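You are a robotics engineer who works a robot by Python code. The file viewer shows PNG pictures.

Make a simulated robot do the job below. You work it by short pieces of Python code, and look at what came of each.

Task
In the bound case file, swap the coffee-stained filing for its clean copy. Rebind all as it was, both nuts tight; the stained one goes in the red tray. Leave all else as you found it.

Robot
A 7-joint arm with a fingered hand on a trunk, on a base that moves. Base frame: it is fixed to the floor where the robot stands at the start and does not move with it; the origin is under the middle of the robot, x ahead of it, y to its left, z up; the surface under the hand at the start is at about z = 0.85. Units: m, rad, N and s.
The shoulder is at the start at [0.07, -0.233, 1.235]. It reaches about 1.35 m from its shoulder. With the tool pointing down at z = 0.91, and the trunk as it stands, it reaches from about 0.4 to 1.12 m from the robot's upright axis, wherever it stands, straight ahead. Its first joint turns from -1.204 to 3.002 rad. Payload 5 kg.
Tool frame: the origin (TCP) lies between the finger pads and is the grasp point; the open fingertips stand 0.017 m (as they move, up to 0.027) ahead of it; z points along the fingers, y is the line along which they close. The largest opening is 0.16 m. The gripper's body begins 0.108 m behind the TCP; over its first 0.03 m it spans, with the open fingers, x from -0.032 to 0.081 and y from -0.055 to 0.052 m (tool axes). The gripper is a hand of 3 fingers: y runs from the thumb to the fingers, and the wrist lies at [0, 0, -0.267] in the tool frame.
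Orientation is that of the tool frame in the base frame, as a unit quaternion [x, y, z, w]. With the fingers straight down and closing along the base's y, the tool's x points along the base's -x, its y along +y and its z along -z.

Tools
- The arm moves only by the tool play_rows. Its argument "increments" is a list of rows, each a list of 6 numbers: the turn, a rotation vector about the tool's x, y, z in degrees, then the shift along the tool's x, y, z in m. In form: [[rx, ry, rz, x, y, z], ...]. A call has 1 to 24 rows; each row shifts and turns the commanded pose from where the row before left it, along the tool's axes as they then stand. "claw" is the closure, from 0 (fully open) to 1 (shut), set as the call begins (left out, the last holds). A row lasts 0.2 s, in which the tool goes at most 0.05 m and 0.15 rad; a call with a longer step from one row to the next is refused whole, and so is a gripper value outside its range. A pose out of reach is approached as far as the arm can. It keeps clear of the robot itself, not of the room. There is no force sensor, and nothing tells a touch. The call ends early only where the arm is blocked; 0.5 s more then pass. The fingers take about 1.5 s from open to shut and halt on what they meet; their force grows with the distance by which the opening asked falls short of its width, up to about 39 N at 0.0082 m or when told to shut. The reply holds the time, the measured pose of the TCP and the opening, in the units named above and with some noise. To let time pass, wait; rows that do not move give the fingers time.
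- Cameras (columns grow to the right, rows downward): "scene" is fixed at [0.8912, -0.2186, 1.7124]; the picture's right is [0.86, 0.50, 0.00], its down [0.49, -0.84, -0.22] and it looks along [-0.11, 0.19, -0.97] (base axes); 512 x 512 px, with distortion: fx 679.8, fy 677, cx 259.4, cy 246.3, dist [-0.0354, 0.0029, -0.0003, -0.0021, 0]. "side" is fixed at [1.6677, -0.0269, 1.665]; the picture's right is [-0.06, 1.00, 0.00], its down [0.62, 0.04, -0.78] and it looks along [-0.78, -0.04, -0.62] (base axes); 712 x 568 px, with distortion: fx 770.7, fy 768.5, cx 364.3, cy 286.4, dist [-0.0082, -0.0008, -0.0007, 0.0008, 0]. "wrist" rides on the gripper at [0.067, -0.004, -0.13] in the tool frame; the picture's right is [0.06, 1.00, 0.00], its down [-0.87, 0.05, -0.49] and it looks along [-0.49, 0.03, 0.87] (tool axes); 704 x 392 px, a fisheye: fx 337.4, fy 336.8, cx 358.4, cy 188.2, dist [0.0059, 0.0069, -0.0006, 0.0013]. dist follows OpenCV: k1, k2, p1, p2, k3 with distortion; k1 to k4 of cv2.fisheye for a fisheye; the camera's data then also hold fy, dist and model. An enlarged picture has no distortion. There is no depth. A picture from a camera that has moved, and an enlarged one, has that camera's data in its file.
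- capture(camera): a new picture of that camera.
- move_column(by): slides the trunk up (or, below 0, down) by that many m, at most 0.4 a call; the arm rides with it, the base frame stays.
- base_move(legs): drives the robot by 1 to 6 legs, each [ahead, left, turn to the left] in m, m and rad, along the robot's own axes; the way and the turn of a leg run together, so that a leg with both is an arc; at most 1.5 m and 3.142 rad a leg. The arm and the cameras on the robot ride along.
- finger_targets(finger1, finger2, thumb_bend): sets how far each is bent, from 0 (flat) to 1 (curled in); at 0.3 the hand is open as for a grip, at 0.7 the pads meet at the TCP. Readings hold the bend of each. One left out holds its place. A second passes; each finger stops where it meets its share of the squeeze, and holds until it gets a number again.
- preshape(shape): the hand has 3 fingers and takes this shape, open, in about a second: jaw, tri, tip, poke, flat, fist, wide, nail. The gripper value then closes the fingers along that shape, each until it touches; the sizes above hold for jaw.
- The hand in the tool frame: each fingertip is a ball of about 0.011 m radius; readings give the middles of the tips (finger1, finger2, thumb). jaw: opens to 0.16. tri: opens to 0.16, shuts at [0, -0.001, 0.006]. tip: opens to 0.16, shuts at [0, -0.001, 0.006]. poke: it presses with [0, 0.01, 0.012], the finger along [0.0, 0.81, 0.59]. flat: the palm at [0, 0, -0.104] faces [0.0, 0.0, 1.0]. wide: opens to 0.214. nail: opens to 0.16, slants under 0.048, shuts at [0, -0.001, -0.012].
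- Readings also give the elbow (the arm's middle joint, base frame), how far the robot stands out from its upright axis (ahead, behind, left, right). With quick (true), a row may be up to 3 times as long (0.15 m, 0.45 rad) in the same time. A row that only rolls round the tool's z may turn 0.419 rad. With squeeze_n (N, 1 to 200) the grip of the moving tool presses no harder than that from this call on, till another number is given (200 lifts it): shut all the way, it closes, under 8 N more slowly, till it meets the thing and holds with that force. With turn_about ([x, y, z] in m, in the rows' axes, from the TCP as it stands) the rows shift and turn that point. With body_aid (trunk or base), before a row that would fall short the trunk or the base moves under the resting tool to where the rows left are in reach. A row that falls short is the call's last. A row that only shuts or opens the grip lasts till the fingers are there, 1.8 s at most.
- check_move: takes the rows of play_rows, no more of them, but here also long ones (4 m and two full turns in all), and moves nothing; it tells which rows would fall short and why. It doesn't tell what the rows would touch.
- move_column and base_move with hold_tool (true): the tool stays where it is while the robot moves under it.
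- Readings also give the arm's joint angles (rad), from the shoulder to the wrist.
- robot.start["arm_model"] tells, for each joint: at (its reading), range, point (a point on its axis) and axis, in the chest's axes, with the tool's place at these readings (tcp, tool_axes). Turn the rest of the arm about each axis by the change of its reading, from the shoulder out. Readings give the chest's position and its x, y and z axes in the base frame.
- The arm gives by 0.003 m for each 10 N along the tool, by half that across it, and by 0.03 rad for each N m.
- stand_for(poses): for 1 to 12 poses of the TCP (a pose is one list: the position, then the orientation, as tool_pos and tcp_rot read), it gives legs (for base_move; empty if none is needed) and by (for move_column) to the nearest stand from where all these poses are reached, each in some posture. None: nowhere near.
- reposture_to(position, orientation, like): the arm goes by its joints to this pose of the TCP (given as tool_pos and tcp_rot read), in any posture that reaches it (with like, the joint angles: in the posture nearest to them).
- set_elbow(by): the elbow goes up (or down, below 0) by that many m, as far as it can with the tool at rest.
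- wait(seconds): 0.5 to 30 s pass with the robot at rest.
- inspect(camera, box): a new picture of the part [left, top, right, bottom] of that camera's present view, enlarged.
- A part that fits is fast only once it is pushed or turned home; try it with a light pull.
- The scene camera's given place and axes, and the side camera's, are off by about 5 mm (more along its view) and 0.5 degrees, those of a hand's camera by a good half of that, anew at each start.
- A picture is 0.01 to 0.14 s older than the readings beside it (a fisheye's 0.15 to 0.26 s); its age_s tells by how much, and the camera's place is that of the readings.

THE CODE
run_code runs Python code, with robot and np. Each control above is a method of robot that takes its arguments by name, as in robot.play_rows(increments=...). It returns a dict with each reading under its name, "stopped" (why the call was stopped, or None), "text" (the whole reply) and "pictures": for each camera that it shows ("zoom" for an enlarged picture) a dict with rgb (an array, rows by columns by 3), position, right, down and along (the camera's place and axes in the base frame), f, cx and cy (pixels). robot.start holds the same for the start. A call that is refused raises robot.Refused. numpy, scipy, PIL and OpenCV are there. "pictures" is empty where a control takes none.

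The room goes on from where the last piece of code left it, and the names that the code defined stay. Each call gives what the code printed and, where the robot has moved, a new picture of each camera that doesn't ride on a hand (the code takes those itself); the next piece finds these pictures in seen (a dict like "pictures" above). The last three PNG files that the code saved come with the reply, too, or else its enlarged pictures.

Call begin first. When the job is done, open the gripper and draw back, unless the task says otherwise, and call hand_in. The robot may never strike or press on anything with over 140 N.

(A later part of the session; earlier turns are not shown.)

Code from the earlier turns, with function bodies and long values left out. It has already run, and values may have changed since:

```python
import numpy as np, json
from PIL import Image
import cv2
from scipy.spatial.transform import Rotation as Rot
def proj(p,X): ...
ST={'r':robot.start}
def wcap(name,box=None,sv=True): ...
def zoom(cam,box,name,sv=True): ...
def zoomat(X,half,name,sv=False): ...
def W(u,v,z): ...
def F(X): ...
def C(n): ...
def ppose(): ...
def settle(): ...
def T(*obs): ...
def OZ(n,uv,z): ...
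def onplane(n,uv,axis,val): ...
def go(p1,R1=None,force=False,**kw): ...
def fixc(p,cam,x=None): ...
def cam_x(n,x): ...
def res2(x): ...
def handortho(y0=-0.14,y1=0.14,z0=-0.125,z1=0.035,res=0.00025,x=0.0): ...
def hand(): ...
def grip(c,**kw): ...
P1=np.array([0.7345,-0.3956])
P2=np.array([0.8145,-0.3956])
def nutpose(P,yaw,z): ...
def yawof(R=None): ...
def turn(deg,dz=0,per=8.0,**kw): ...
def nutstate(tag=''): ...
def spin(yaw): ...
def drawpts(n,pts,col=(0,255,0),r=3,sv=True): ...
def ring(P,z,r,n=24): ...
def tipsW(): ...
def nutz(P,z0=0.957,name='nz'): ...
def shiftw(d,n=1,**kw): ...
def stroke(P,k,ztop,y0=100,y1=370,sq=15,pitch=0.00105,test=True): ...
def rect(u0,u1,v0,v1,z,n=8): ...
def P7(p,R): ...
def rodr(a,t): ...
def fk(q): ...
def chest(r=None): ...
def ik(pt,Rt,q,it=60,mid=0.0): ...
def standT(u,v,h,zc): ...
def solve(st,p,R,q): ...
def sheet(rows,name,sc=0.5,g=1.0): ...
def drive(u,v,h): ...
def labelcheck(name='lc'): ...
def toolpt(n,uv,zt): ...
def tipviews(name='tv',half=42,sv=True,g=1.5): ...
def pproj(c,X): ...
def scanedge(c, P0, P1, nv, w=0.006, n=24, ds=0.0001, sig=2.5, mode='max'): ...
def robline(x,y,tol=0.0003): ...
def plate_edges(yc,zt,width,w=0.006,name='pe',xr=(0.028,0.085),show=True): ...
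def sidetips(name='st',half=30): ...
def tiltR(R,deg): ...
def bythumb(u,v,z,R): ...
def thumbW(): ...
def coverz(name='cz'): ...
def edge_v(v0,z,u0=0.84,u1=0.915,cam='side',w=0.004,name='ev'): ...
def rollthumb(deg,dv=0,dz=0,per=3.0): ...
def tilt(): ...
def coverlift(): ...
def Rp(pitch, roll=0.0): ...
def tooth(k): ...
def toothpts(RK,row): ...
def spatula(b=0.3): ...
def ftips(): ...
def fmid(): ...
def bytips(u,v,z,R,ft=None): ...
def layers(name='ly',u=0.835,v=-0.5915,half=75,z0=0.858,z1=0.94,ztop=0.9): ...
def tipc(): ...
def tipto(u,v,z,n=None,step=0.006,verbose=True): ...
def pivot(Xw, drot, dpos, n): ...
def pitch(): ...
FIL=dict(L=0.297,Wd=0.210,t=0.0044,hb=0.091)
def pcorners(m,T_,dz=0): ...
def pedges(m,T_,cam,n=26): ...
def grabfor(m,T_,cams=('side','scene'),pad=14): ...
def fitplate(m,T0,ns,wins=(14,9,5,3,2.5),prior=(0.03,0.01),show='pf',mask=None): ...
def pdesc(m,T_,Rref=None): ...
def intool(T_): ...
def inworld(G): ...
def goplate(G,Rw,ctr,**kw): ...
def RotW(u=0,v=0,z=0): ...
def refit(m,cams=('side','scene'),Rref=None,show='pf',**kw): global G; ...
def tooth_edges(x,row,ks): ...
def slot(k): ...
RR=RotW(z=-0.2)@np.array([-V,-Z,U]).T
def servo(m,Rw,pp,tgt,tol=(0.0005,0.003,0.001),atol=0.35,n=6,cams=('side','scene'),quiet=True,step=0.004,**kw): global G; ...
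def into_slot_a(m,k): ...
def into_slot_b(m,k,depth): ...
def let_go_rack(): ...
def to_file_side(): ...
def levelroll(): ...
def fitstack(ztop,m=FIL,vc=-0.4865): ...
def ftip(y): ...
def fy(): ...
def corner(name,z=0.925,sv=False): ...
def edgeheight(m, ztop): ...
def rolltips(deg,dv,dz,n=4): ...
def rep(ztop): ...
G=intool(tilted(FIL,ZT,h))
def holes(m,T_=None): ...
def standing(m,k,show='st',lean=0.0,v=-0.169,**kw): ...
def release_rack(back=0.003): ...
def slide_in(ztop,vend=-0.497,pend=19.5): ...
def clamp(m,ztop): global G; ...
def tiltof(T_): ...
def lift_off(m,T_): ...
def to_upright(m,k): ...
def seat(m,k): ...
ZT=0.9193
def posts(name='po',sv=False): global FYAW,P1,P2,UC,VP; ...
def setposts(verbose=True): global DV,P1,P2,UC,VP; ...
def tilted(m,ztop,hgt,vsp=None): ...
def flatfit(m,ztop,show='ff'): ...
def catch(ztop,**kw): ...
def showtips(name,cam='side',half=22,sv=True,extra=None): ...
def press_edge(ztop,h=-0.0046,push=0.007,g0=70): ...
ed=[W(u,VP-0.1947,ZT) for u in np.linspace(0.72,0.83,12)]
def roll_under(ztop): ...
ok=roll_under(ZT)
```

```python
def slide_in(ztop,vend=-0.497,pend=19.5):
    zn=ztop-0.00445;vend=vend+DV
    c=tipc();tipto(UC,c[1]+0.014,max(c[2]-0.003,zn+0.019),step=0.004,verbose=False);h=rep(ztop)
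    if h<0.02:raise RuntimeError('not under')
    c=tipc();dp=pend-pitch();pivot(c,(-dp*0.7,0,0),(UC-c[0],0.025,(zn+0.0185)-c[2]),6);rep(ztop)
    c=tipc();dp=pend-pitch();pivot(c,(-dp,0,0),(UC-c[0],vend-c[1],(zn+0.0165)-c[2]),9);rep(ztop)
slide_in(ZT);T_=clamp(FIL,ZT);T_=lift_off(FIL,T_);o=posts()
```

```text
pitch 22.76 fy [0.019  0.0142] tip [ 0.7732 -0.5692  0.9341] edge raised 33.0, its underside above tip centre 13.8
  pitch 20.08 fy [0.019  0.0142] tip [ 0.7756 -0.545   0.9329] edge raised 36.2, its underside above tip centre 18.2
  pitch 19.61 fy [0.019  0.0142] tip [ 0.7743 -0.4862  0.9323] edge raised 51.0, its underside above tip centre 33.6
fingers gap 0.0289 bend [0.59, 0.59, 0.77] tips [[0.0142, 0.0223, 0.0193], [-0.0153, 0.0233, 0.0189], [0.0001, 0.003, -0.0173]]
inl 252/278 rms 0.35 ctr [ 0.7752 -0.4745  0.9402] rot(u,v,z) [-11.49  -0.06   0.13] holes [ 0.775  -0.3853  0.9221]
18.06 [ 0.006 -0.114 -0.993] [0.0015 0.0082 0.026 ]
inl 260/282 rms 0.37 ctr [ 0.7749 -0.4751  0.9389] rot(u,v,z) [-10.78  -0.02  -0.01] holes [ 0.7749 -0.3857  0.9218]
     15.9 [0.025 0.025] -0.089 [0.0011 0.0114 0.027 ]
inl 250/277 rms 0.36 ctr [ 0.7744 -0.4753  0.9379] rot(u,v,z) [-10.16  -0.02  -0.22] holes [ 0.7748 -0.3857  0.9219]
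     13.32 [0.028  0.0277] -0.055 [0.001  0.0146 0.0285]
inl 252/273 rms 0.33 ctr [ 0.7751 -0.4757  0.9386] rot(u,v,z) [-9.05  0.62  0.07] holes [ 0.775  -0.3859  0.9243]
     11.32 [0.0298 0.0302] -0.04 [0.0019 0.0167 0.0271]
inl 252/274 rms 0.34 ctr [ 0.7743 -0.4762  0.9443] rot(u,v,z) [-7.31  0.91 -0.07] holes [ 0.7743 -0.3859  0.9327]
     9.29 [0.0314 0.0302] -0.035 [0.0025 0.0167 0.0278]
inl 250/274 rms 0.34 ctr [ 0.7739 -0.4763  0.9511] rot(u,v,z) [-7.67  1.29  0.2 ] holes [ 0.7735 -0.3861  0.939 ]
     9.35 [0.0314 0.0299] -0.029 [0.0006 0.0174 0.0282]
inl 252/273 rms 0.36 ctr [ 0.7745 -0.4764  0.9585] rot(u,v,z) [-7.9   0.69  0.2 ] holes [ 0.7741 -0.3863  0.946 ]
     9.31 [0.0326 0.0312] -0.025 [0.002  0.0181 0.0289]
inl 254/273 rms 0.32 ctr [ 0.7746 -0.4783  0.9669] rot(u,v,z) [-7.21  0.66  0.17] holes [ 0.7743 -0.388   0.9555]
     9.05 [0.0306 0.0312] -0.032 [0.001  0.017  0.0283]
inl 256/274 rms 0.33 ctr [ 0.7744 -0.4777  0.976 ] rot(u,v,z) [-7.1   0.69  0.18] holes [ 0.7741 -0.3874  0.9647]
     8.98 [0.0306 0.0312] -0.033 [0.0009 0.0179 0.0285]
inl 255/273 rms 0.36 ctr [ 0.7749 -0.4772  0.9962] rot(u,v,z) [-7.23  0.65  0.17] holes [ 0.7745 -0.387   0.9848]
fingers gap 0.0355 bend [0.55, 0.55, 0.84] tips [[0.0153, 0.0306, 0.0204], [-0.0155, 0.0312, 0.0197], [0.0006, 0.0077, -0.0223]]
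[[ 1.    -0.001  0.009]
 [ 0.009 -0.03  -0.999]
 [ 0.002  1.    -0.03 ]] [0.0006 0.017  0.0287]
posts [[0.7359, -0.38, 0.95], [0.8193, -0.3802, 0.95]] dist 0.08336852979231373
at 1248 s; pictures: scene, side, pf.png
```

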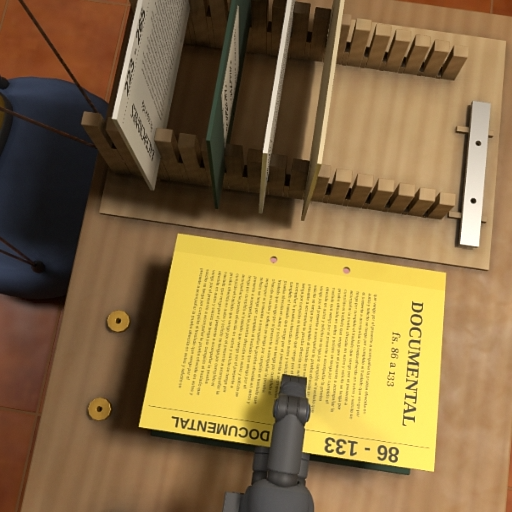

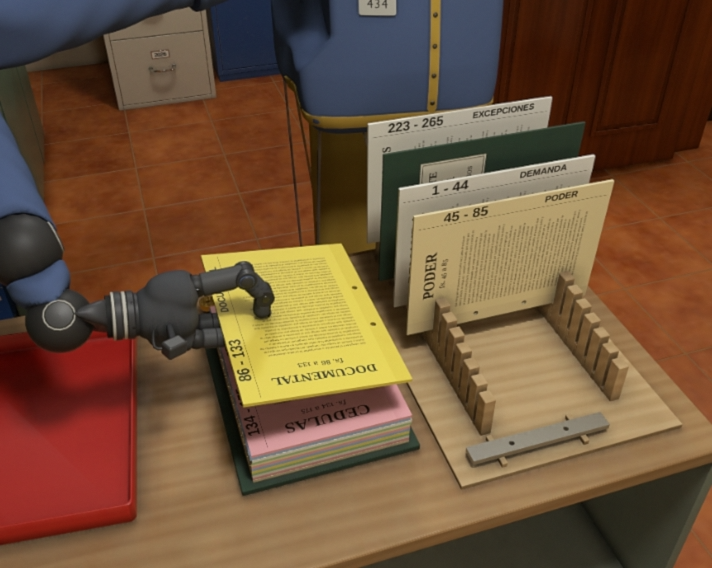

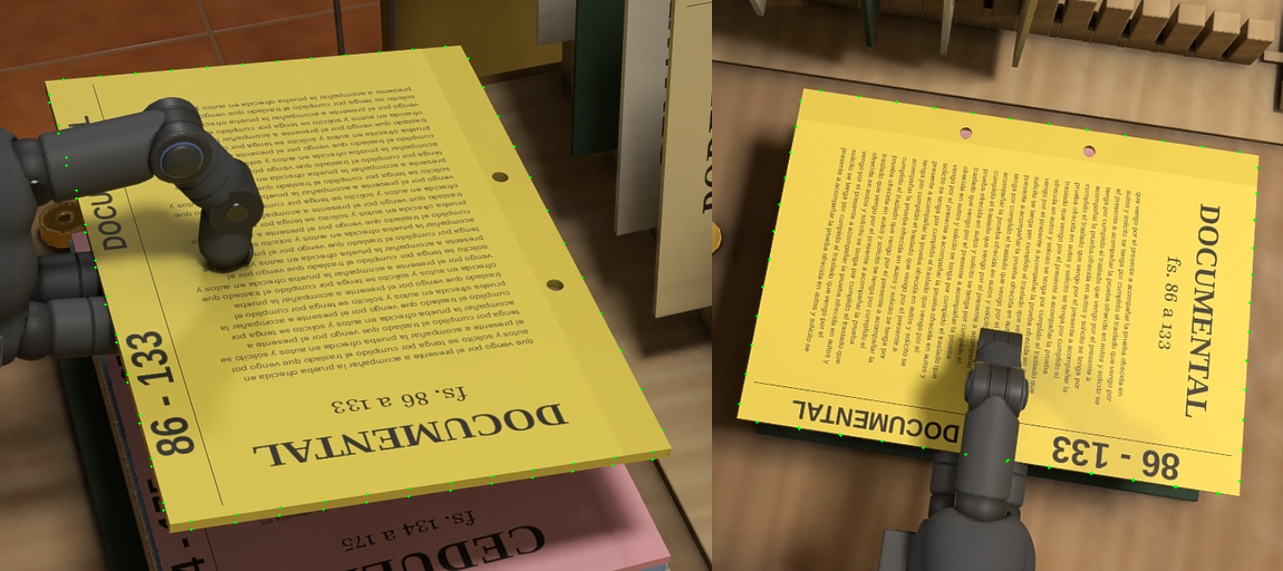

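```python
RS=RotW(z=0.2)@RR
def into_slot_a(m,k):
    s=slot(k);pp=[0,m['Wd']/2,-m['t']/2]
    servo(m,RS,pp,(s['u']+0.004,-0.169,s['zfar']+0.003),tol=(0.0015,0.003,0.0012))
    T_,ok=servo(m,RS,pp,(s['u']+0.0003,-0.169,s['zfar']+0.003),tol=(0.001,0.004,0.0014),atol=0.5,n=4)
    u=F(T_[1]+T_[0]@np.array(pp))[0]
    shiftw([(s['u']-0.0008-u)-0.002,0,0],3);T_=refit(m,Rref=RS,wins=(8,5,3,2.5));print('  mouth',F(T_[1]+T_[0]@np.array(pp)),s)
    return T_
def enter(m,k):
    s=slot(k);T0=into_slot_a(m,k);a0=np.degrees(F(Rot.from_matrix(T0[0]@RS.T).as_rotvec()))
    T_=into_slot_b(m,k,0.006);a=np.degrees(F(Rot.from_matrix(T_[0]@RS.T).as_rotvec()));z=F(T_[1]+T_[0]@[0,m['Wd']/2,0])[2]
    ok=abs(a[0]-a0[0])<0.5 and z<s['zfar']-0.0042;print('entered',ok);return ok
to_upright(FIL,10);T_=refit(FIL,Rref=RR);print(np.round(G[0],3),G[1])
ok=enter(FIL,10)
if ok: seat(FIL,10)
```

```text
fingers gap 0.035 bend [0.55, 0.55, 0.8] tips [[0.0153, 0.0306, 0.0204], [-0.0149, 0.0301, 0.02], [-0.0003, 0.0077, -0.0223]]
t 1264.2 at [ 0.8339 -0.1679  1.1001] err [ 1.8 -0.3 -0.3] deg [0.06 0.31 0.17] q [2.152, 0.201, -2.005, 1.728, -1.19, 0.531, -0.248] gap 0.0353
fingers gap 0.0353 bend [0.55, 0.55, 0.78] tips [[0.015, 0.0298, 0.0203], [-0.0149, 0.0301, 0.02], [0.0001, 0.0076, -0.0218]]
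inl 221/241 rms 0.40 ctr [ 0.8154 -0.1711  1.0726] rot(u,v,z) [-0.25 -1.15 -0.2 ] holes [ 0.8172 -0.1715  0.9816]
[[ 1.     0.001  0.009]
 [ 0.009 -0.044 -0.999]
 [-0.001  0.999 -0.044]] [0.0031 0.0178 0.028 ]
 servo 2 inl 166/203 rms 0.49 at [ 0.8188 -0.1693  0.95  ] err [-1.   0.3 -0.4] rot [0.29 0.12 0.12]
 servo 2 inl 223/241 rms 0.40 at [ 0.8132 -0.1689  0.9489] err [ 0.9 -0.1  0.7] rot [ 0.18 -0.01  0.08]
inl 226/240 rms 0.41 ctr [ 0.8145 -0.1682  1.054 ] rot(u,v,z) [-0.19 -0.45  0.02] holes [ 0.8153 -0.1685  0.963 ]
  mouth [ 0.8132 -0.1685  0.949 ] {'u': np.float64(0.8138492908438103), 'zfar': np.float64(0.9465515541771552), 'znear': np.float64(0.9526122737167694), 'zb': np.float64(0.8870535241434727)}
inl 227/239 rms 0.40 ctr [ 0.8144 -0.1684  1.0457] rot(u,v,z) [-0.22 -0.56  0.2 ] holes [ 0.8153 -0.1687  0.9547]
  bottom z [ 0.8155 -0.1688  0.9407] slot [0.8138 0.9466 0.8871] tool moved [ 0.0002 -0.0003 -0.0071] slip [-0.2  0.3  1.2]
entered True
inl 223/238 rms 0.38 ctr [ 0.8149 -0.1684  1.0175] rot(u,v,z) [-0.21 -0.38  0.2 ] holes [ 0.8155 -0.1687  0.9265]
  bottom z [ 0.8156 -0.1688  0.9125] slot [0.8138 0.9466 0.8871] tool moved [ 0.0004 -0.0009 -0.0256] slip [ 0.7 -0.2 -2. ]
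inl 217/239 rms 0.36 ctr [ 0.8151 -0.1683  0.9925] rot(u,v,z) [-0.22 -0.21  0.22] holes [ 0.8154 -0.1687  0.9015]
  bottom z [ 0.8155 -0.1687  0.8875] slot [0.8138 0.9466 0.8871] tool moved [ 0.0016  0.0007 -0.0249] slip [0.6 1.2 0.2]
[ 0.005 -0.056 -0.998] [0.0035 0.0188 0.0285] tool [ 0.8353 -0.1648  1.02  ]
at 1278 s; pictures: scene, side, pf.png
```

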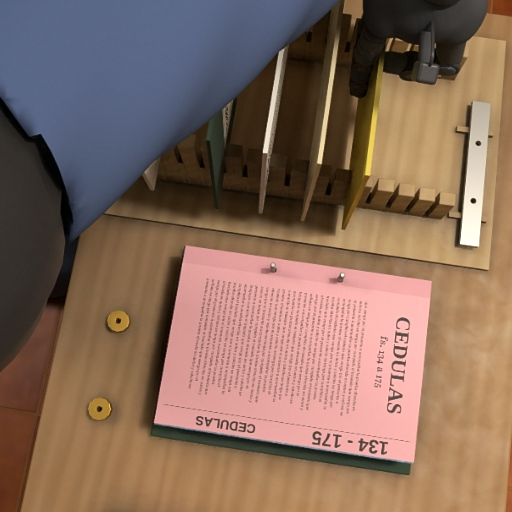

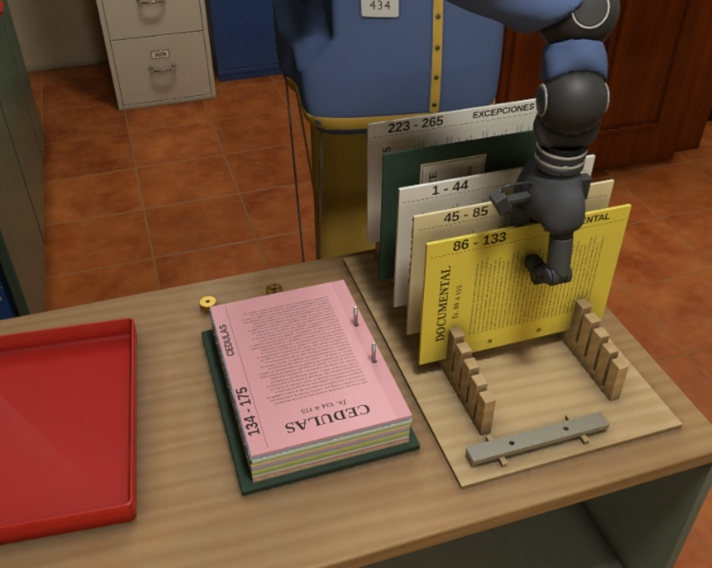

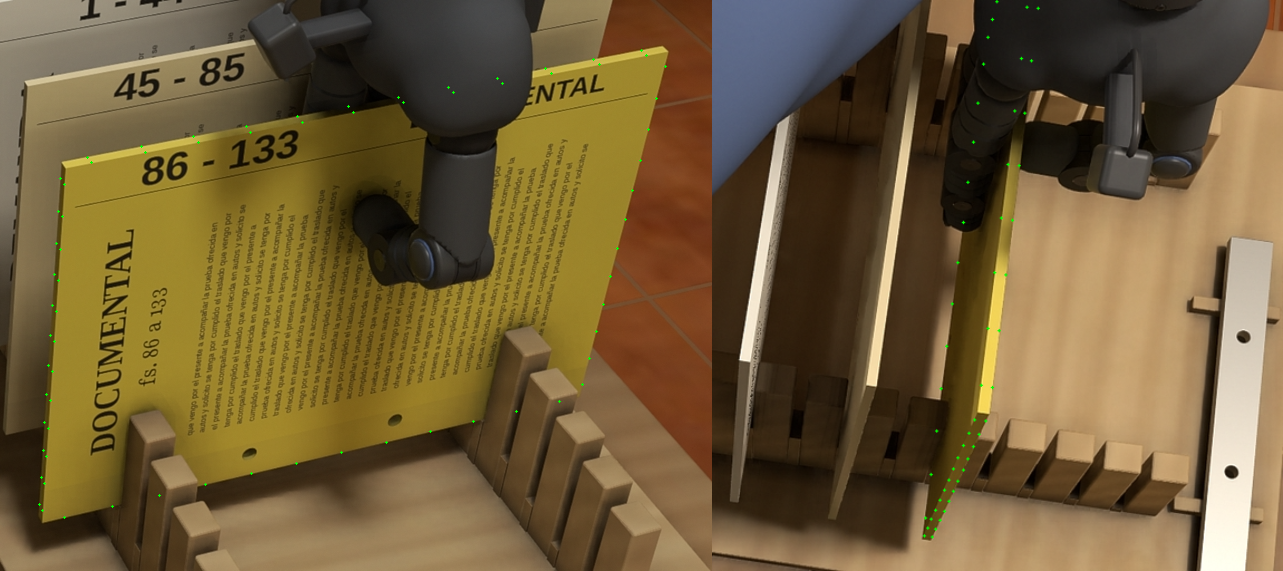

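```python
print({k:v for k,v in ST['r'].items() if 'elbow' in k}, F(ST['r']['elbow']) if 'elbow' in ST['r'] else None)
release_rack();T_=standing(FIL,10,lean=1.0,show=None)
setposts()
to_file_side();spatula(0.45)
ZT=0.9149
flatfit(FIL,ZT,show=None)
catch(ZT);o=posts()
```

```text
{'elbow': [0.7599, -0.238, 1.5306]} [ 0.6181 -0.502   1.5306]
fingers gap 0.0453 bend [0.56, 0.56, 0.62] tips [[0.0155, 0.0297, 0.0198], [-0.0147, 0.0292, 0.0205], [0.0006, -0.0267, 0.0036]]
fingers gap 0.0784 bend [0.56, 0.56, 0.46] tips [[0.0155, 0.0297, 0.0198], [-0.0147, 0.0292, 0.0205], [-0.0005, -0.061, 0.0047]]
10 inl 239/259 rms 0.38 ctr [ 0.8178 -0.1684  0.9924] rot(u,v,z) [-0.18  1.3   0.18] holes [ 0.8157 -0.1687  0.9015] top [ 0.8201 -0.1681  1.0974] bottom [ 0.8154 -0.1688  0.8875] slot u 0.8138
posts [[0.7347, -0.3865, 0.95], [0.8143, -0.3863, 0.95]] dist 0.07960829387776547
fingers gap 0.066 bend [0.62, 0.61, 0.46] tips [[0.0152, 0.0168, 0.018], [-0.0149, 0.0194, 0.0182], [0.0001, -0.0616, 0.0049]]
inl 205/253 rms 0.44 ctr [ 0.7751 -0.4766  0.9152] rot(u,v,z) [ 0.32 -0.09 -0.14] holes [ 0.7753 -0.3856  0.9157]
[0.0168 0.0194] [ 0.7742 -0.5957  0.9105] h -0.0044
  contact [0.0181 0.0194] [[-0.5901, 0.9124], [-0.5907, 0.9105]]
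  pushed [0.0215 0.0222] [[-0.5879, 0.9074], [-0.5888, 0.9081]]
  pitch 70.25 fy [0.0215 0.0222] tip [ 0.7754 -0.5883  0.9078] edge raised -1.0, its underside above tip centre 1.7
  pitch 70.18 fy [0.0233 0.0235] tip [ 0.7738 -0.5886  0.9112] edge raised 1.0, its underside above tip centre 0.3
  pitch 70.19 fy [0.0233 0.0236] tip [ 0.7748 -0.589   0.9147] edge raised 3.8, its underside above tip centre -0.4
posts [[0.7347, -0.3865, 0.95], [0.8143, -0.3863, 0.95]] dist 0.07960829387776547
at 1312 s; pictures: scene, side, cs.png
```

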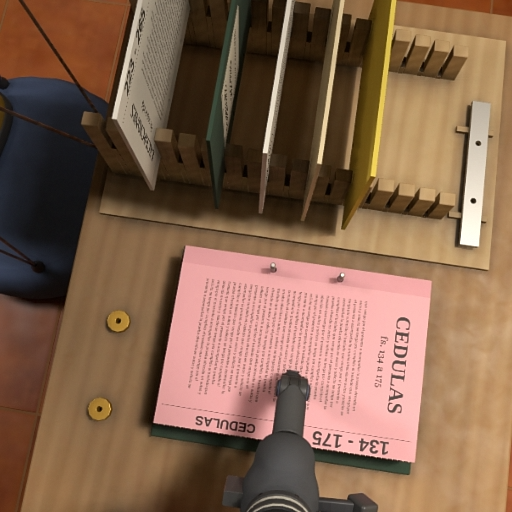

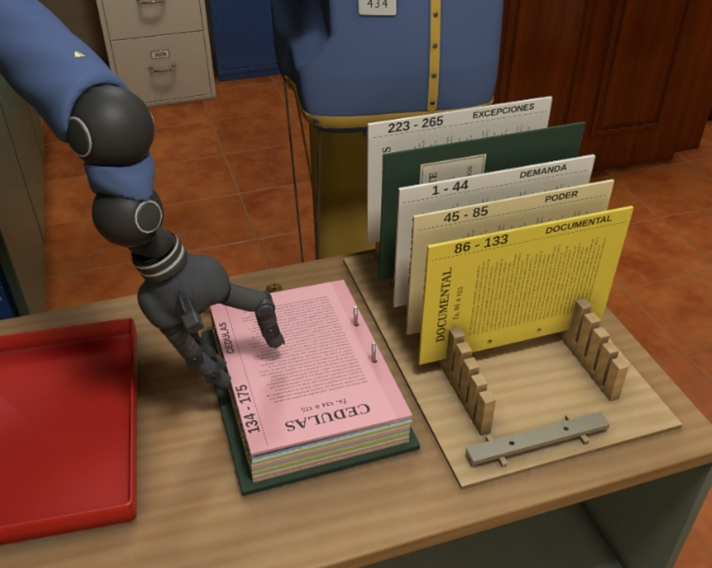

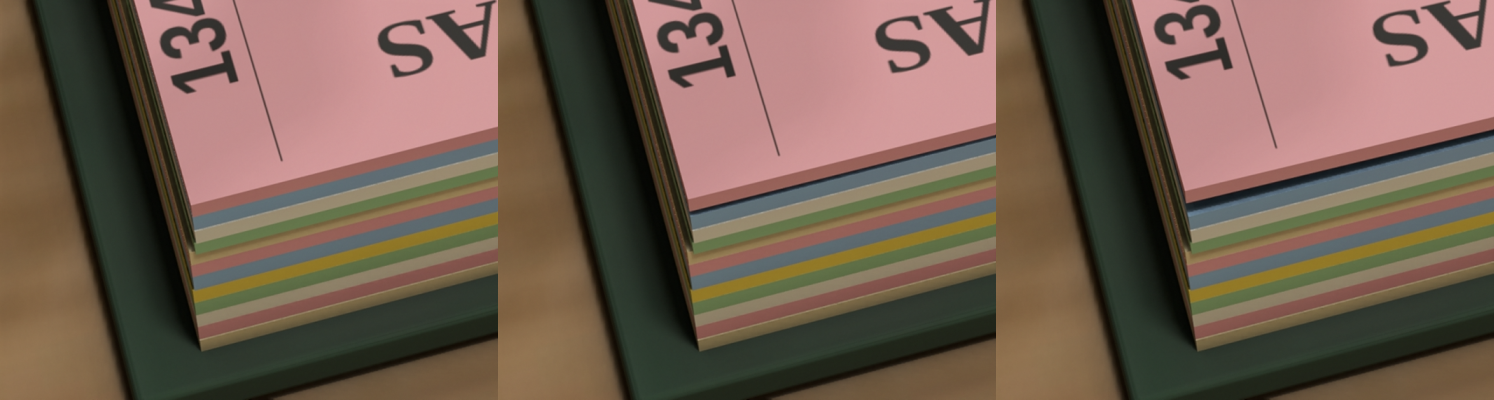

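```python
ok=roll_under(ZT);print(ok);corner('c0',z=ZT);sheet([['c0']],'cs',0.7)
if ok:
    slide_in(ZT);T_=clamp(FIL,ZT);T_=lift_off(FIL,T_)
```

```text
pitch 58.24 fy [0.0233 0.0236] tip [ 0.7749 -0.5888  0.9172] edge raised 9.4, its underside above tip centre 2.7
  pitch 46.05 fy [0.0197 0.0201] tip [ 0.7747 -0.5818  0.9219] edge raised 21.4, its underside above tip centre 10.0
  pitch 33.75 fy [0.0186 0.0189] tip [ 0.7751 -0.5805  0.9269] edge raised 25.0, its underside above tip centre 8.6
  pitch 22.45 fy [0.0186 0.0189] tip [ 0.776  -0.5774  0.9268] edge raised 26.6, its underside above tip centre 10.3
True
  pitch 22.49 fy [0.0186 0.0189] tip [ 0.7744 -0.564   0.9304] edge raised 31.0, its underside above tip centre 11.1
  pitch 20.38 fy [0.0186 0.0189] tip [ 0.7736 -0.5393  0.9295] edge raised 34.6, its underside above tip centre 15.6
  pitch 19.3 fy [0.0194 0.0189] tip [ 0.7741 -0.4888  0.9278] edge raised 45.8, its underside above tip centre 28.5
fingers gap 0.0278 bend [0.58, 0.58, 0.75] tips [[0.0153, 0.024, 0.0193], [-0.0145, 0.0235, 0.0186], [0.0001, 0.0041, -0.0162]]
inl 263/282 rms 0.32 ctr [ 0.7751 -0.4743  0.9353] rot(u,v,z) [-11.43  -0.11   0.22] holes [ 0.7748 -0.3851  0.9173]
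17.61 [-0.004 -0.108 -0.994] [0.0015 0.0091 0.0294]
inl 256/279 rms 0.29 ctr [ 0.7753 -0.4749  0.9337] rot(u,v,z) [-10.47  -0.11   0.25] holes [ 0.7749 -0.3854  0.9172]
     15.29 [0.0264 0.0274] -0.084 [0.0024 0.0129 0.0287]
inl 252/273 rms 0.29 ctr [ 0.775  -0.4757  0.9326] rot(u,v,z) [-9.89 -0.09  0.13] holes [ 0.7748 -0.386   0.917 ]
     13.02 [0.0291 0.0281] -0.054 [0.0013 0.0159 0.0302]
inl 251/273 rms 0.30 ctr [ 0.775  -0.4758  0.9347] rot(u,v,z) [-9.53  0.36  0.16] holes [ 0.7747 -0.3861  0.9196]
     11.15 [0.031 0.031] -0.028 [0.0019 0.0192 0.0301]
inl 251/273 rms 0.29 ctr [ 0.7753 -0.4763  0.9381] rot(u,v,z) [-7.68  0.15  0.19] holes [ 0.775  -0.3861  0.926 ]
     9.08 [0.0311 0.0318] -0.024 [0.0023 0.0192 0.0305]
inl 250/273 rms 0.30 ctr [ 0.7753 -0.4763  0.9466] rot(u,v,z) [-7.81  0.13  0.16] holes [ 0.775  -0.3862  0.9342]
     9.09 [0.0311 0.0318] -0.022 [0.0019 0.019  0.0311]
inl 253/273 rms 0.31 ctr [ 0.7754 -0.4766  0.9546] rot(u,v,z) [-7.34  0.28  0.17] holes [ 0.7751 -0.3863  0.943 ]
     8.6 [0.0311 0.0318] -0.022 [0.001  0.0193 0.0312]
inl 257/273 rms 0.28 ctr [ 0.776  -0.4764  0.9622] rot(u,v,z) [-7.49  0.31  0.34] holes [ 0.7754 -0.3862  0.9503]
     8.66 [0.0311 0.0318] -0.02 [0.0022 0.0192 0.0301]
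inl 256/273 rms 0.30 ctr [ 0.7758 -0.4766  0.9704] rot(u,v,z) [-7.33  0.3   0.23] holes [ 0.7754 -0.3864  0.9588]
     8.65 [0.0311 0.0318] -0.023 [0.0005 0.0185 0.0302]
inl 258/273 rms 0.34 ctr [ 0.7755 -0.4766  0.9769] rot(u,v,z) [-7.46  0.3   0.22] holes [ 0.7751 -0.3864  0.9651]
     8.56 [0.0311 0.0318] -0.019 [0.0021 0.0204 0.0308]
inl 254/273 rms 0.32 ctr [ 0.7759 -0.4764  0.9982] rot(u,v,z) [-7.46  0.32  0.22] holes [ 0.7755 -0.3862  0.9864]
fingers gap 0.0344 bend [0.54, 0.54, 0.78] tips [[0.0143, 0.0311, 0.0201], [-0.0152, 0.0318, 0.0198], [0.0001, 0.0096, -0.0211]]
[[ 1.    -0.002 -0.002]
 [-0.002 -0.02  -1.   ]
 [ 0.002  1.    -0.02 ]] [0.0011 0.0201 0.0313]
at 1347 s; pictures: scene, side, cs.png, pf.png
```

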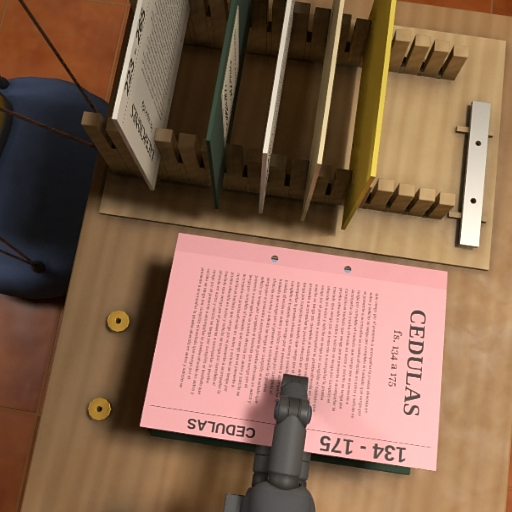

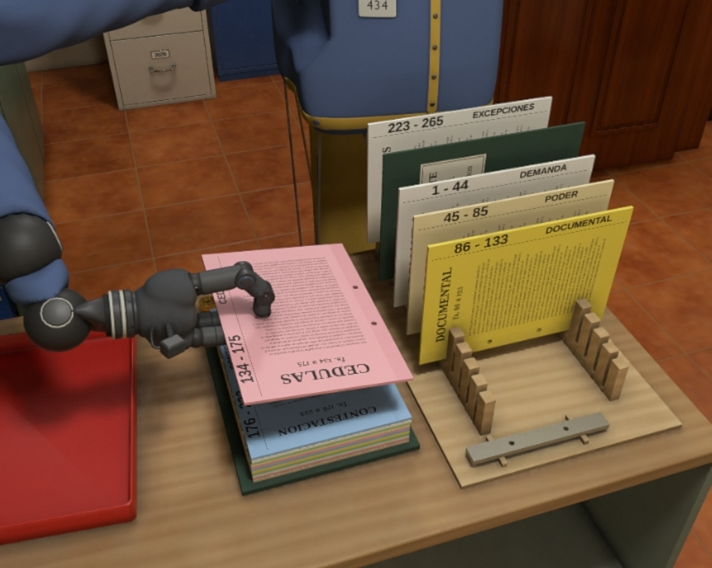

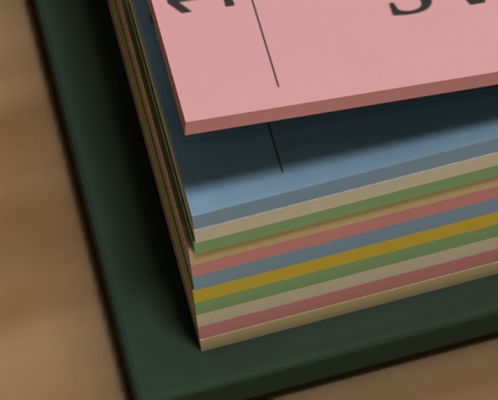

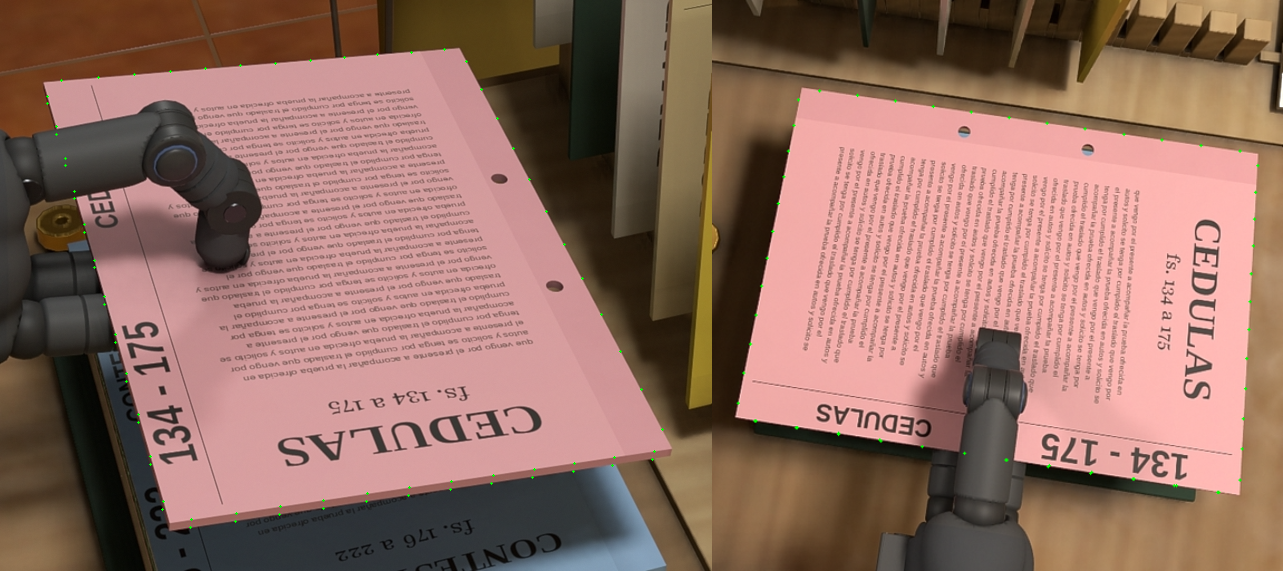

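```python
to_upright(FIL,12);print(F(ST['r']['elbow']));T_=refit(FIL,Rref=RR);print(np.round(G[0],3),G[1])
```

```text
fingers gap 0.0345 bend [0.55, 0.55, 0.8] tips [[0.0143, 0.0311, 0.0201], [-0.0152, 0.0318, 0.0198], [-0.0004, 0.0096, -0.0216]]
t 1363.2 at [ 0.8903 -0.1704  1.0892] err [0.1 2.4 1.2] deg [ 0.02 -0.01  0.04] q [2.117, 0.152, -2.046, 1.58, -1.196, 0.55, -0.34] gap 0.0345
fingers gap 0.0345 bend [0.55, 0.55, 0.79] tips [[0.0143, 0.0311, 0.0201], [-0.0152, 0.0318, 0.0198], [-0.0002, 0.0097, -0.0211]]
[ 0.6063 -0.4811  1.5609]
inl 234/249 rms 0.34 ctr [ 0.8684 -0.1732  1.0589] rot(u,v,z) [-0.22 -0.52  0.29] holes [ 0.8693 -0.1736  0.9679]
[[ 1.     0.003 -0.008]
 [-0.008 -0.029 -1.   ]
 [-0.003  1.    -0.029]] [0.003  0.0212 0.0308]
at 1363 s; pictures: scene, side, pf.png
```

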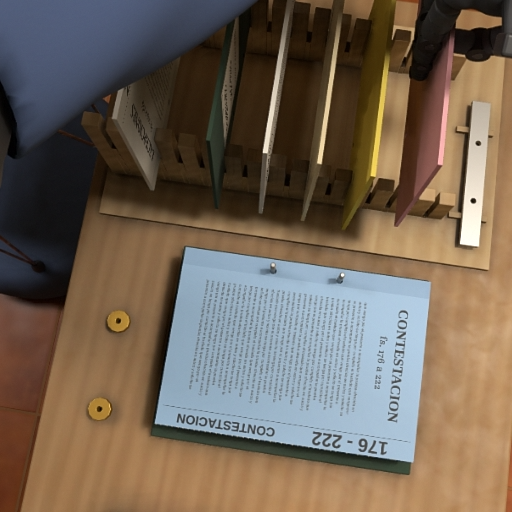

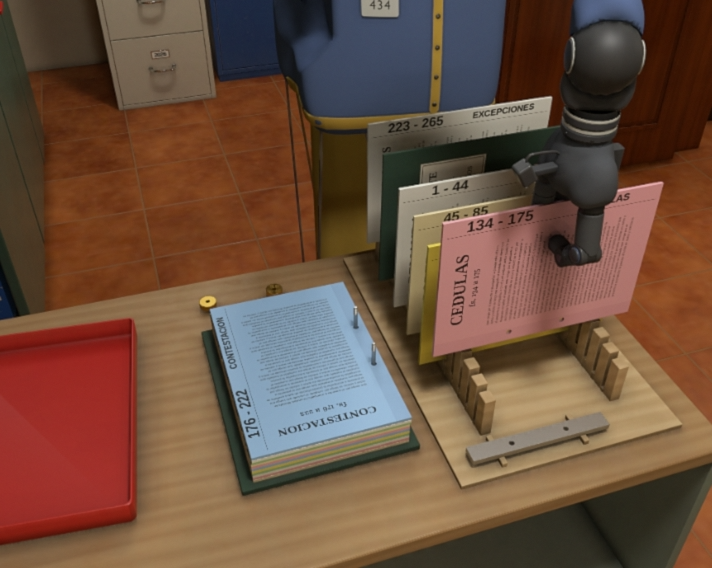

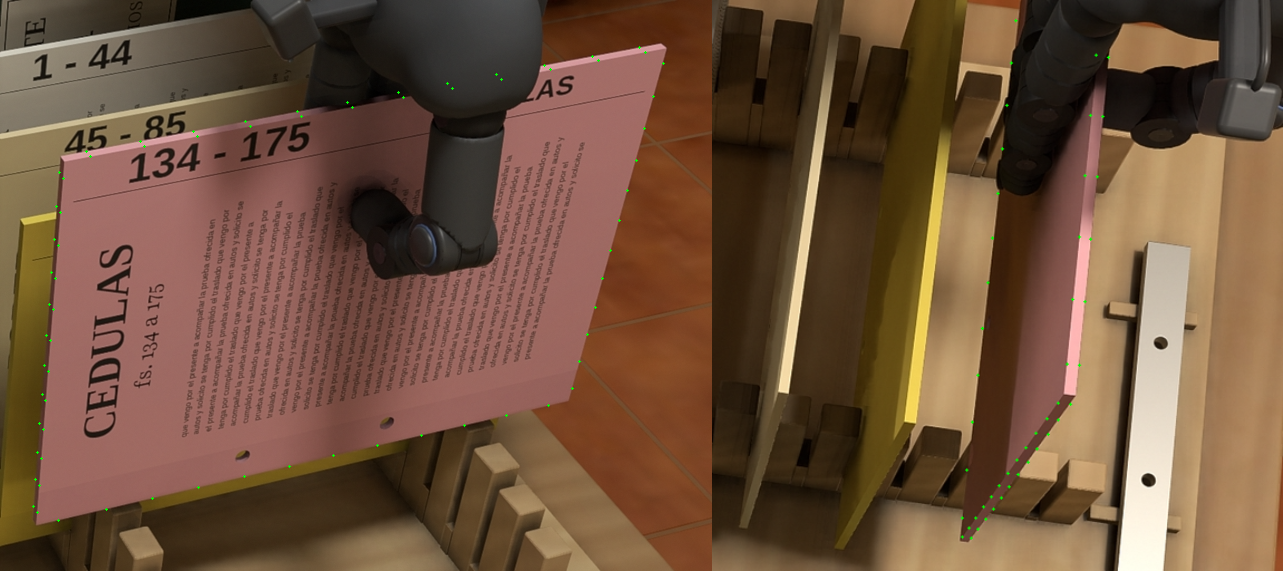

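```python
ok=enter(FIL,12)
if ok:
    seat(FIL,12);print(F(ST['r']['elbow']));release_rack();print(F(ST['r']['elbow']));T_=standing(FIL,12,lean=1.0)
```

```text
servo 1 inl 230/247 rms 0.34 at [ 0.8692 -0.1684  0.9381] err [ 0.5 -0.6 -0.6] rot [ 0.24  0.09 -0.11]
 servo 1 inl 230/247 rms 0.34 at [ 0.8656 -0.1687  0.9374] err [ 0.4 -0.3  0. ] rot [ 0.21  0.13 -0.1 ]
inl 221/248 rms 0.34 ctr [ 0.8652 -0.1677  1.0425] rot(u,v,z) [-0.29 -0.9   0.04] holes [ 0.8666 -0.1682  0.9515]
  mouth [ 0.8646 -0.1683  0.9375] {'u': np.float64(0.865634550487761), 'zfar': np.float64(0.934430115097927), 'znear': np.float64(0.9404908346375411), 'zb': np.float64(0.8749320850642445)}
inl 218/246 rms 0.30 ctr [ 0.8649 -0.1674  1.0341] rot(u,v,z) [-0.11 -1.1   0.25] holes [ 0.8666 -0.1676  0.9431]
  bottom z [ 0.8669 -0.1676  0.9291] slot [0.8656 0.9344 0.8749] tool moved [ 0.0008  0.0012 -0.0077] slip [1.  1.1 0.7]
entered True
inl 231/247 rms 0.36 ctr [ 0.8662 -0.1689  1.0029] rot(u,v,z) [-0.17 -0.62  0.21] holes [ 0.8672 -0.1691  0.9119]
  bottom z [ 0.8673 -0.1692  0.8979] slot [0.8656 0.9344 0.8749] tool moved [-0.0007  0.0012 -0.0274] slip [ 0.  -1.2 -0.3]
inl 220/245 rms 0.35 ctr [ 0.8663 -0.168   0.9816] rot(u,v,z) [-0.16 -0.74  0.24] holes [ 0.8674 -0.1683  0.8906]
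  bottom z [ 0.8676 -0.1683  0.8766] slot [0.8656 0.9344 0.8749] tool moved [ 0.0008  0.0007 -0.0207] slip [-0.3  0.8  0.5]
[-0.005 -0.037 -0.999] [0.0037 0.0209 0.0308] tool [ 0.8879 -0.1644  1.0119]
[ 0.6285 -0.4815  1.5193]
fingers gap 0.0452 bend [0.55, 0.55, 0.61] tips [[0.0146, 0.0318, 0.0204], [-0.0152, 0.0311, 0.0194], [-0.0002, -0.0239, 0.002]]
fingers gap 0.0805 bend [0.55, 0.55, 0.46] tips [[0.0146, 0.0318, 0.0204], [-0.0152, 0.0311, 0.0194], [0.0004, -0.0608, 0.0061]]
[ 0.5816 -0.4709  1.595 ]
12 inl 237/264 rms 0.36 ctr [ 0.8677 -0.168   0.9806] rot(u,v,z) [-0.2  -0.04  0.2 ] holes [ 0.8678 -0.1683  0.8896] top [ 0.8677 -0.1676  1.0856] bottom [ 0.8678 -0.1683  0.8756] slot u 0.8656
at 1382 s; pictures: scene, side, pf.png, st.png
```

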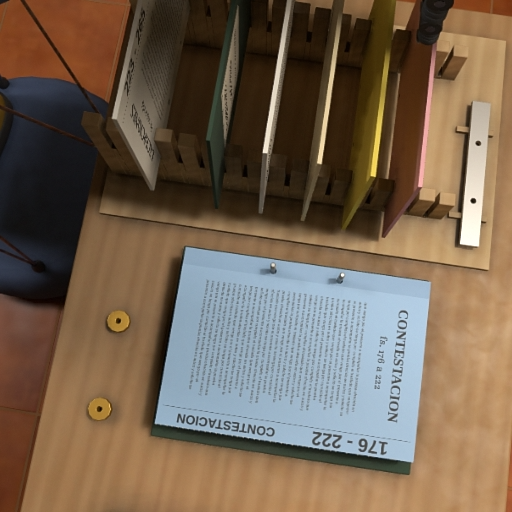

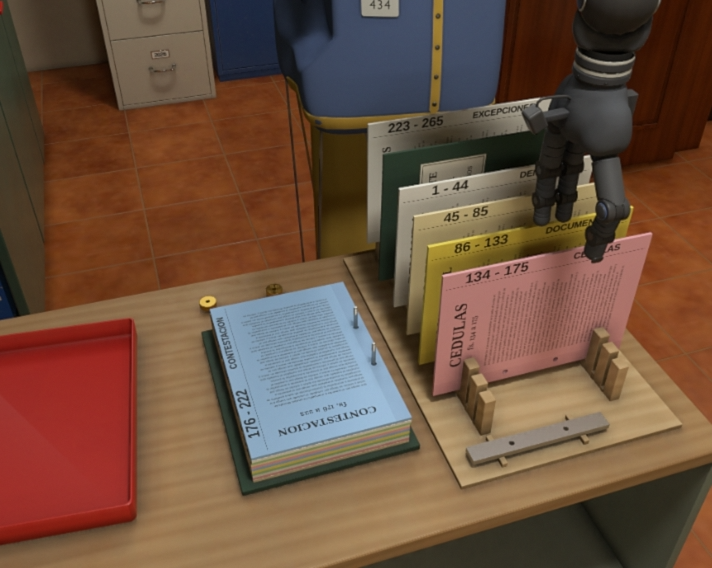

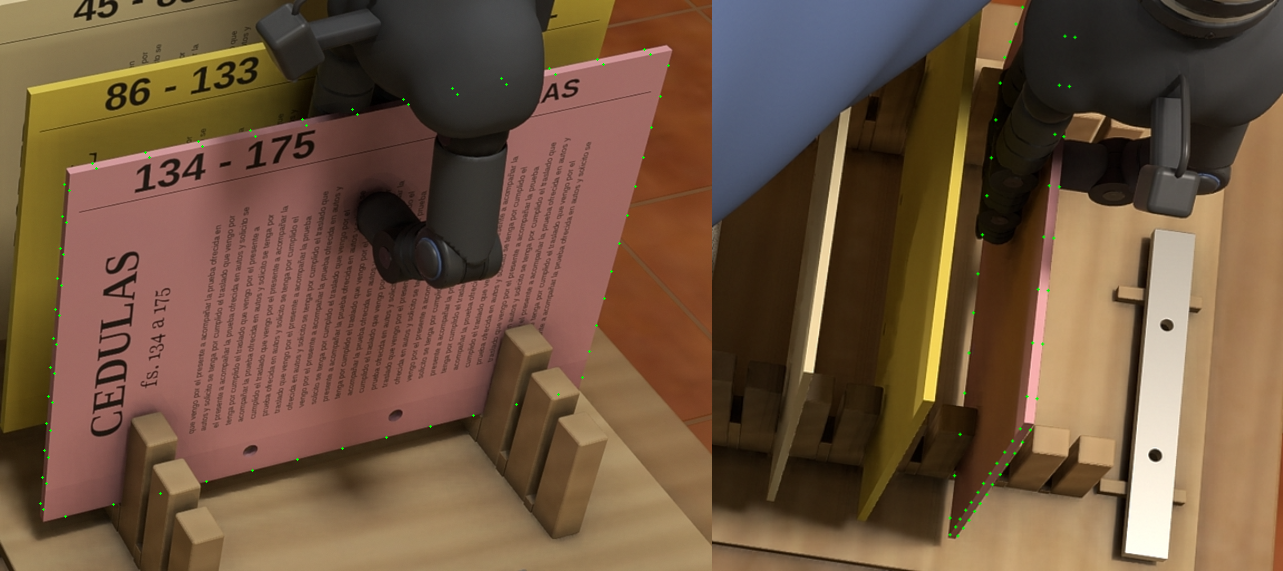

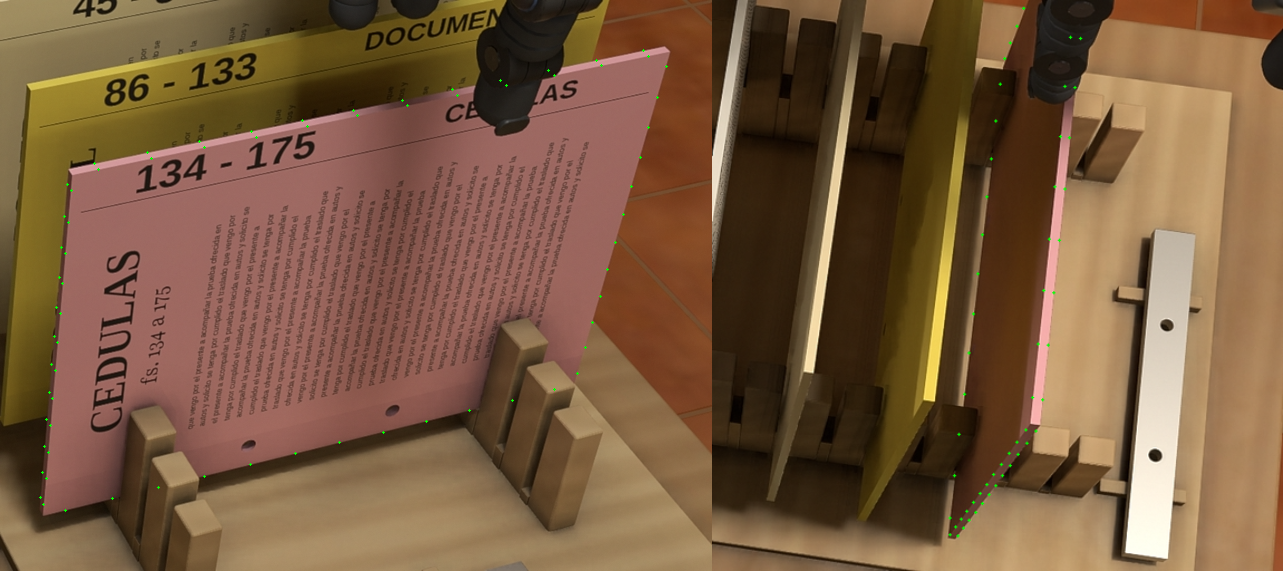

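```python
setposts()
to_file_side();spatula(0.45)
ZT=0.9104
flatfit(FIL,ZT,show=None)
catch(ZT);o=posts()
```

```text
posts [[0.7347, -0.3865, 0.95], [0.8143, -0.3863, 0.95]] dist 0.07960829387776547
fingers gap 0.0686 bend [0.61, 0.62, 0.46] tips [[0.0154, 0.0193, 0.0191], [-0.0152, 0.0175, 0.0175], [-0.0001, -0.0623, 0.0046]]
inl 250/253 rms 0.28 ctr [ 0.7751 -0.4767  0.9108] rot(u,v,z) [-0.06 -0.06  0.25] holes [ 0.7747 -0.3857  0.9107]
[0.0193 0.0175] [ 0.7753 -0.5962  0.9061] h -0.0043
  contact [0.0193 0.0184] [[-0.59, 0.9048], [-0.5895, 0.9061]]
  pushed [0.0208 0.0212] [[-0.5863, 0.9058], [-0.5866, 0.9053]]
  pitch 70.45 fy [0.0208 0.0212] tip [ 0.7732 -0.5864  0.9055] edge raised -1.4, its underside above tip centre -0.9
  pitch 70.37 fy [0.0208 0.0212] tip [ 0.7748 -0.5849  0.9086] edge raised -1.0, its underside above tip centre -3.6
  pitch 70.23 fy [0.0208 0.0212] tip [ 0.7738 -0.585   0.9106] edge raised 1.8, its underside above tip centre -2.8
posts [[0.7347, -0.3855, 0.95], [0.8143, -0.3852, 0.95]] dist 0.07961939693879204
at 1407 s; pictures: scene, side, cs.png
```

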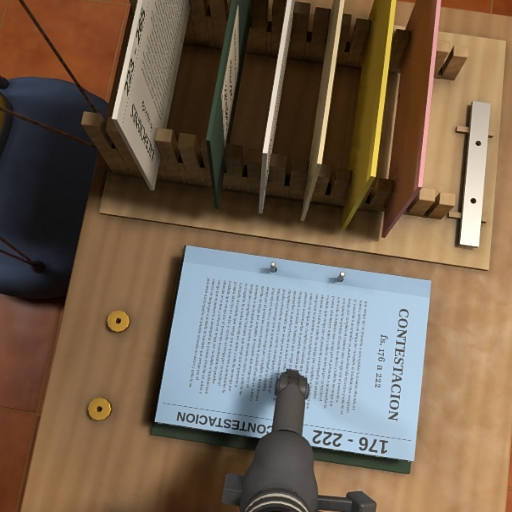

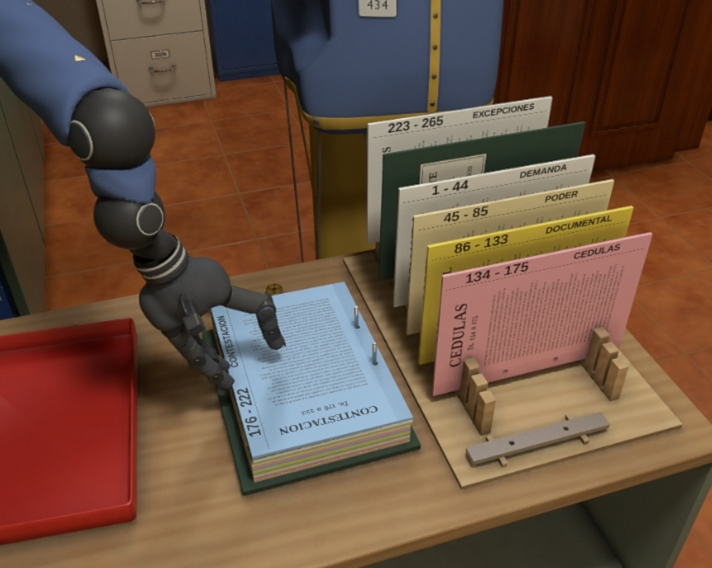

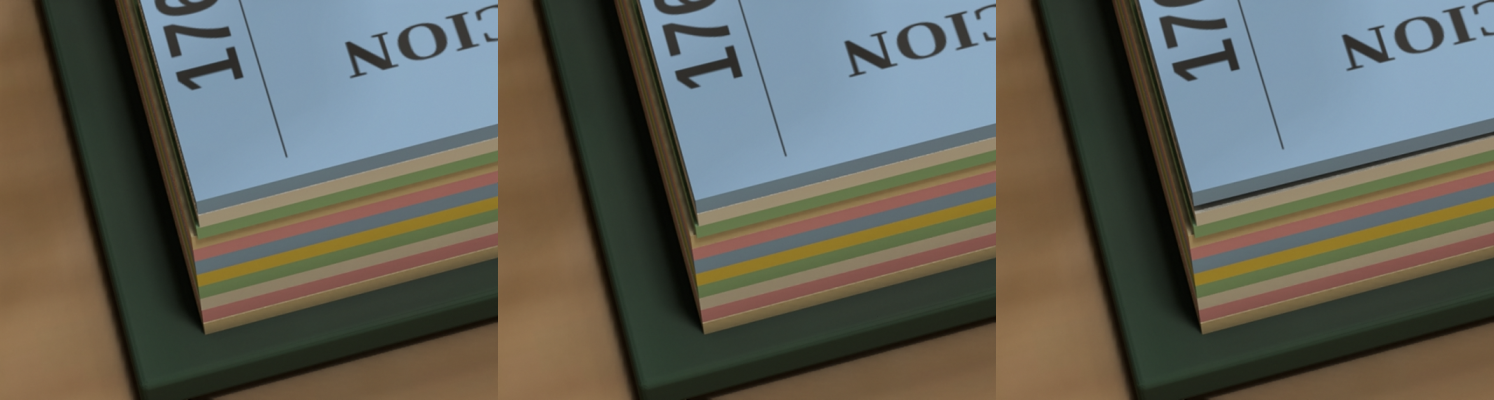

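```python
setposts()
ok=roll_under(ZT);print(ok);corner('c0',z=ZT);sheet([['c0']],'cs',0.7)
if ok:
    setposts();slide_in(ZT);T_=clamp(FIL,ZT);T_=lift_off(FIL,T_)
```

```text
posts [[0.7347, -0.3855, 0.95], [0.8143, -0.3852, 0.95]] dist 0.07961939693879204
  pitch 58.42 fy [0.023  0.0217] tip [ 0.7743 -0.5856  0.9137] edge raised 4.6, its underside above tip centre -3.1
  pitch 46.39 fy [0.023  0.0217] tip [ 0.7723 -0.5861  0.9163] edge raised 7.8, its underside above tip centre -2.5
  pitch 34.61 fy [0.023  0.0217] tip [ 0.7728 -0.5862  0.9202] edge raised 12.2, its underside above tip centre -2.0
  pitch 23.4 fy [0.023  0.0217] tip [ 0.7733 -0.5859  0.9219] edge raised 15.4, its underside above tip centre -0.5
True
posts [[0.7348, -0.3854, 0.95], [0.8143, -0.3852, 0.95]] dist 0.07959703882824083
  pitch 23.82 fy [0.0293 0.0282] tip [ 0.7746 -0.5711  0.9174] edge raised -2.6, its underside above tip centre -14.0
Traceback (most recent call last):
  File "code122", line 4, in <module>
    setposts();slide_in(ZT);T_=clamp(FIL,ZT);T_=lift_off(FIL,T_)
               ~~~~~~~~^^^^
  File "code115", line 4, in slide_in
    if h<0.02:raise RuntimeError('not under')
              ^^^^^^^^^^^^^^^^^^^^^^^^^^^^^^^
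RuntimeError: not under
at 1415 s; pictures: scene, side, cs.png
```

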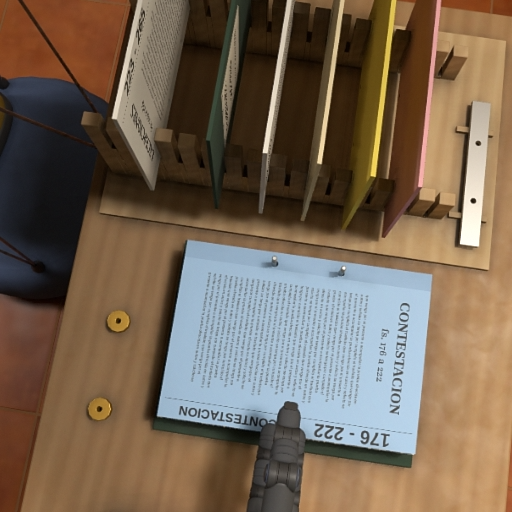

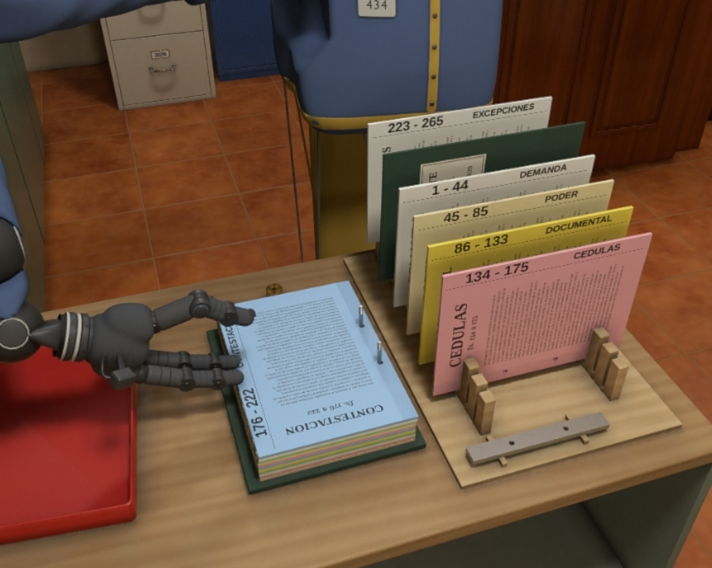

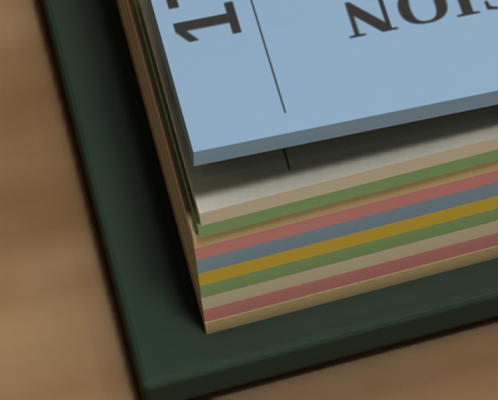

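```python
shiftw([0,-0.003,0.012],4);shiftw([0,-0.03,0.02],4)
P1=P1+np.array([0,0.006]);P2=P2+np.array([0,0.006]);setposts();print(DV)
flatfit(FIL,ZT)
zoom('side',[330,280,460,480],'z2',True)
print(onplane('z2',(0,0),2,0.851))
```

```text
posts [[0.7353, -0.3785, 0.95], [0.8149, -0.3781, 0.95]] dist 0.0795818307426156
0.017307569393445632
inl 257/257 rms 0.30 ctr [ 0.7761 -0.4697  0.9109] rot(u,v,z) [-0.07 -0.05  0.28] holes [ 0.7756 -0.3787  0.9108]
[ 0.5115 -0.4679  0.851 ]
at 1418 s; pictures: scene, side, ff.png, z2.png
```

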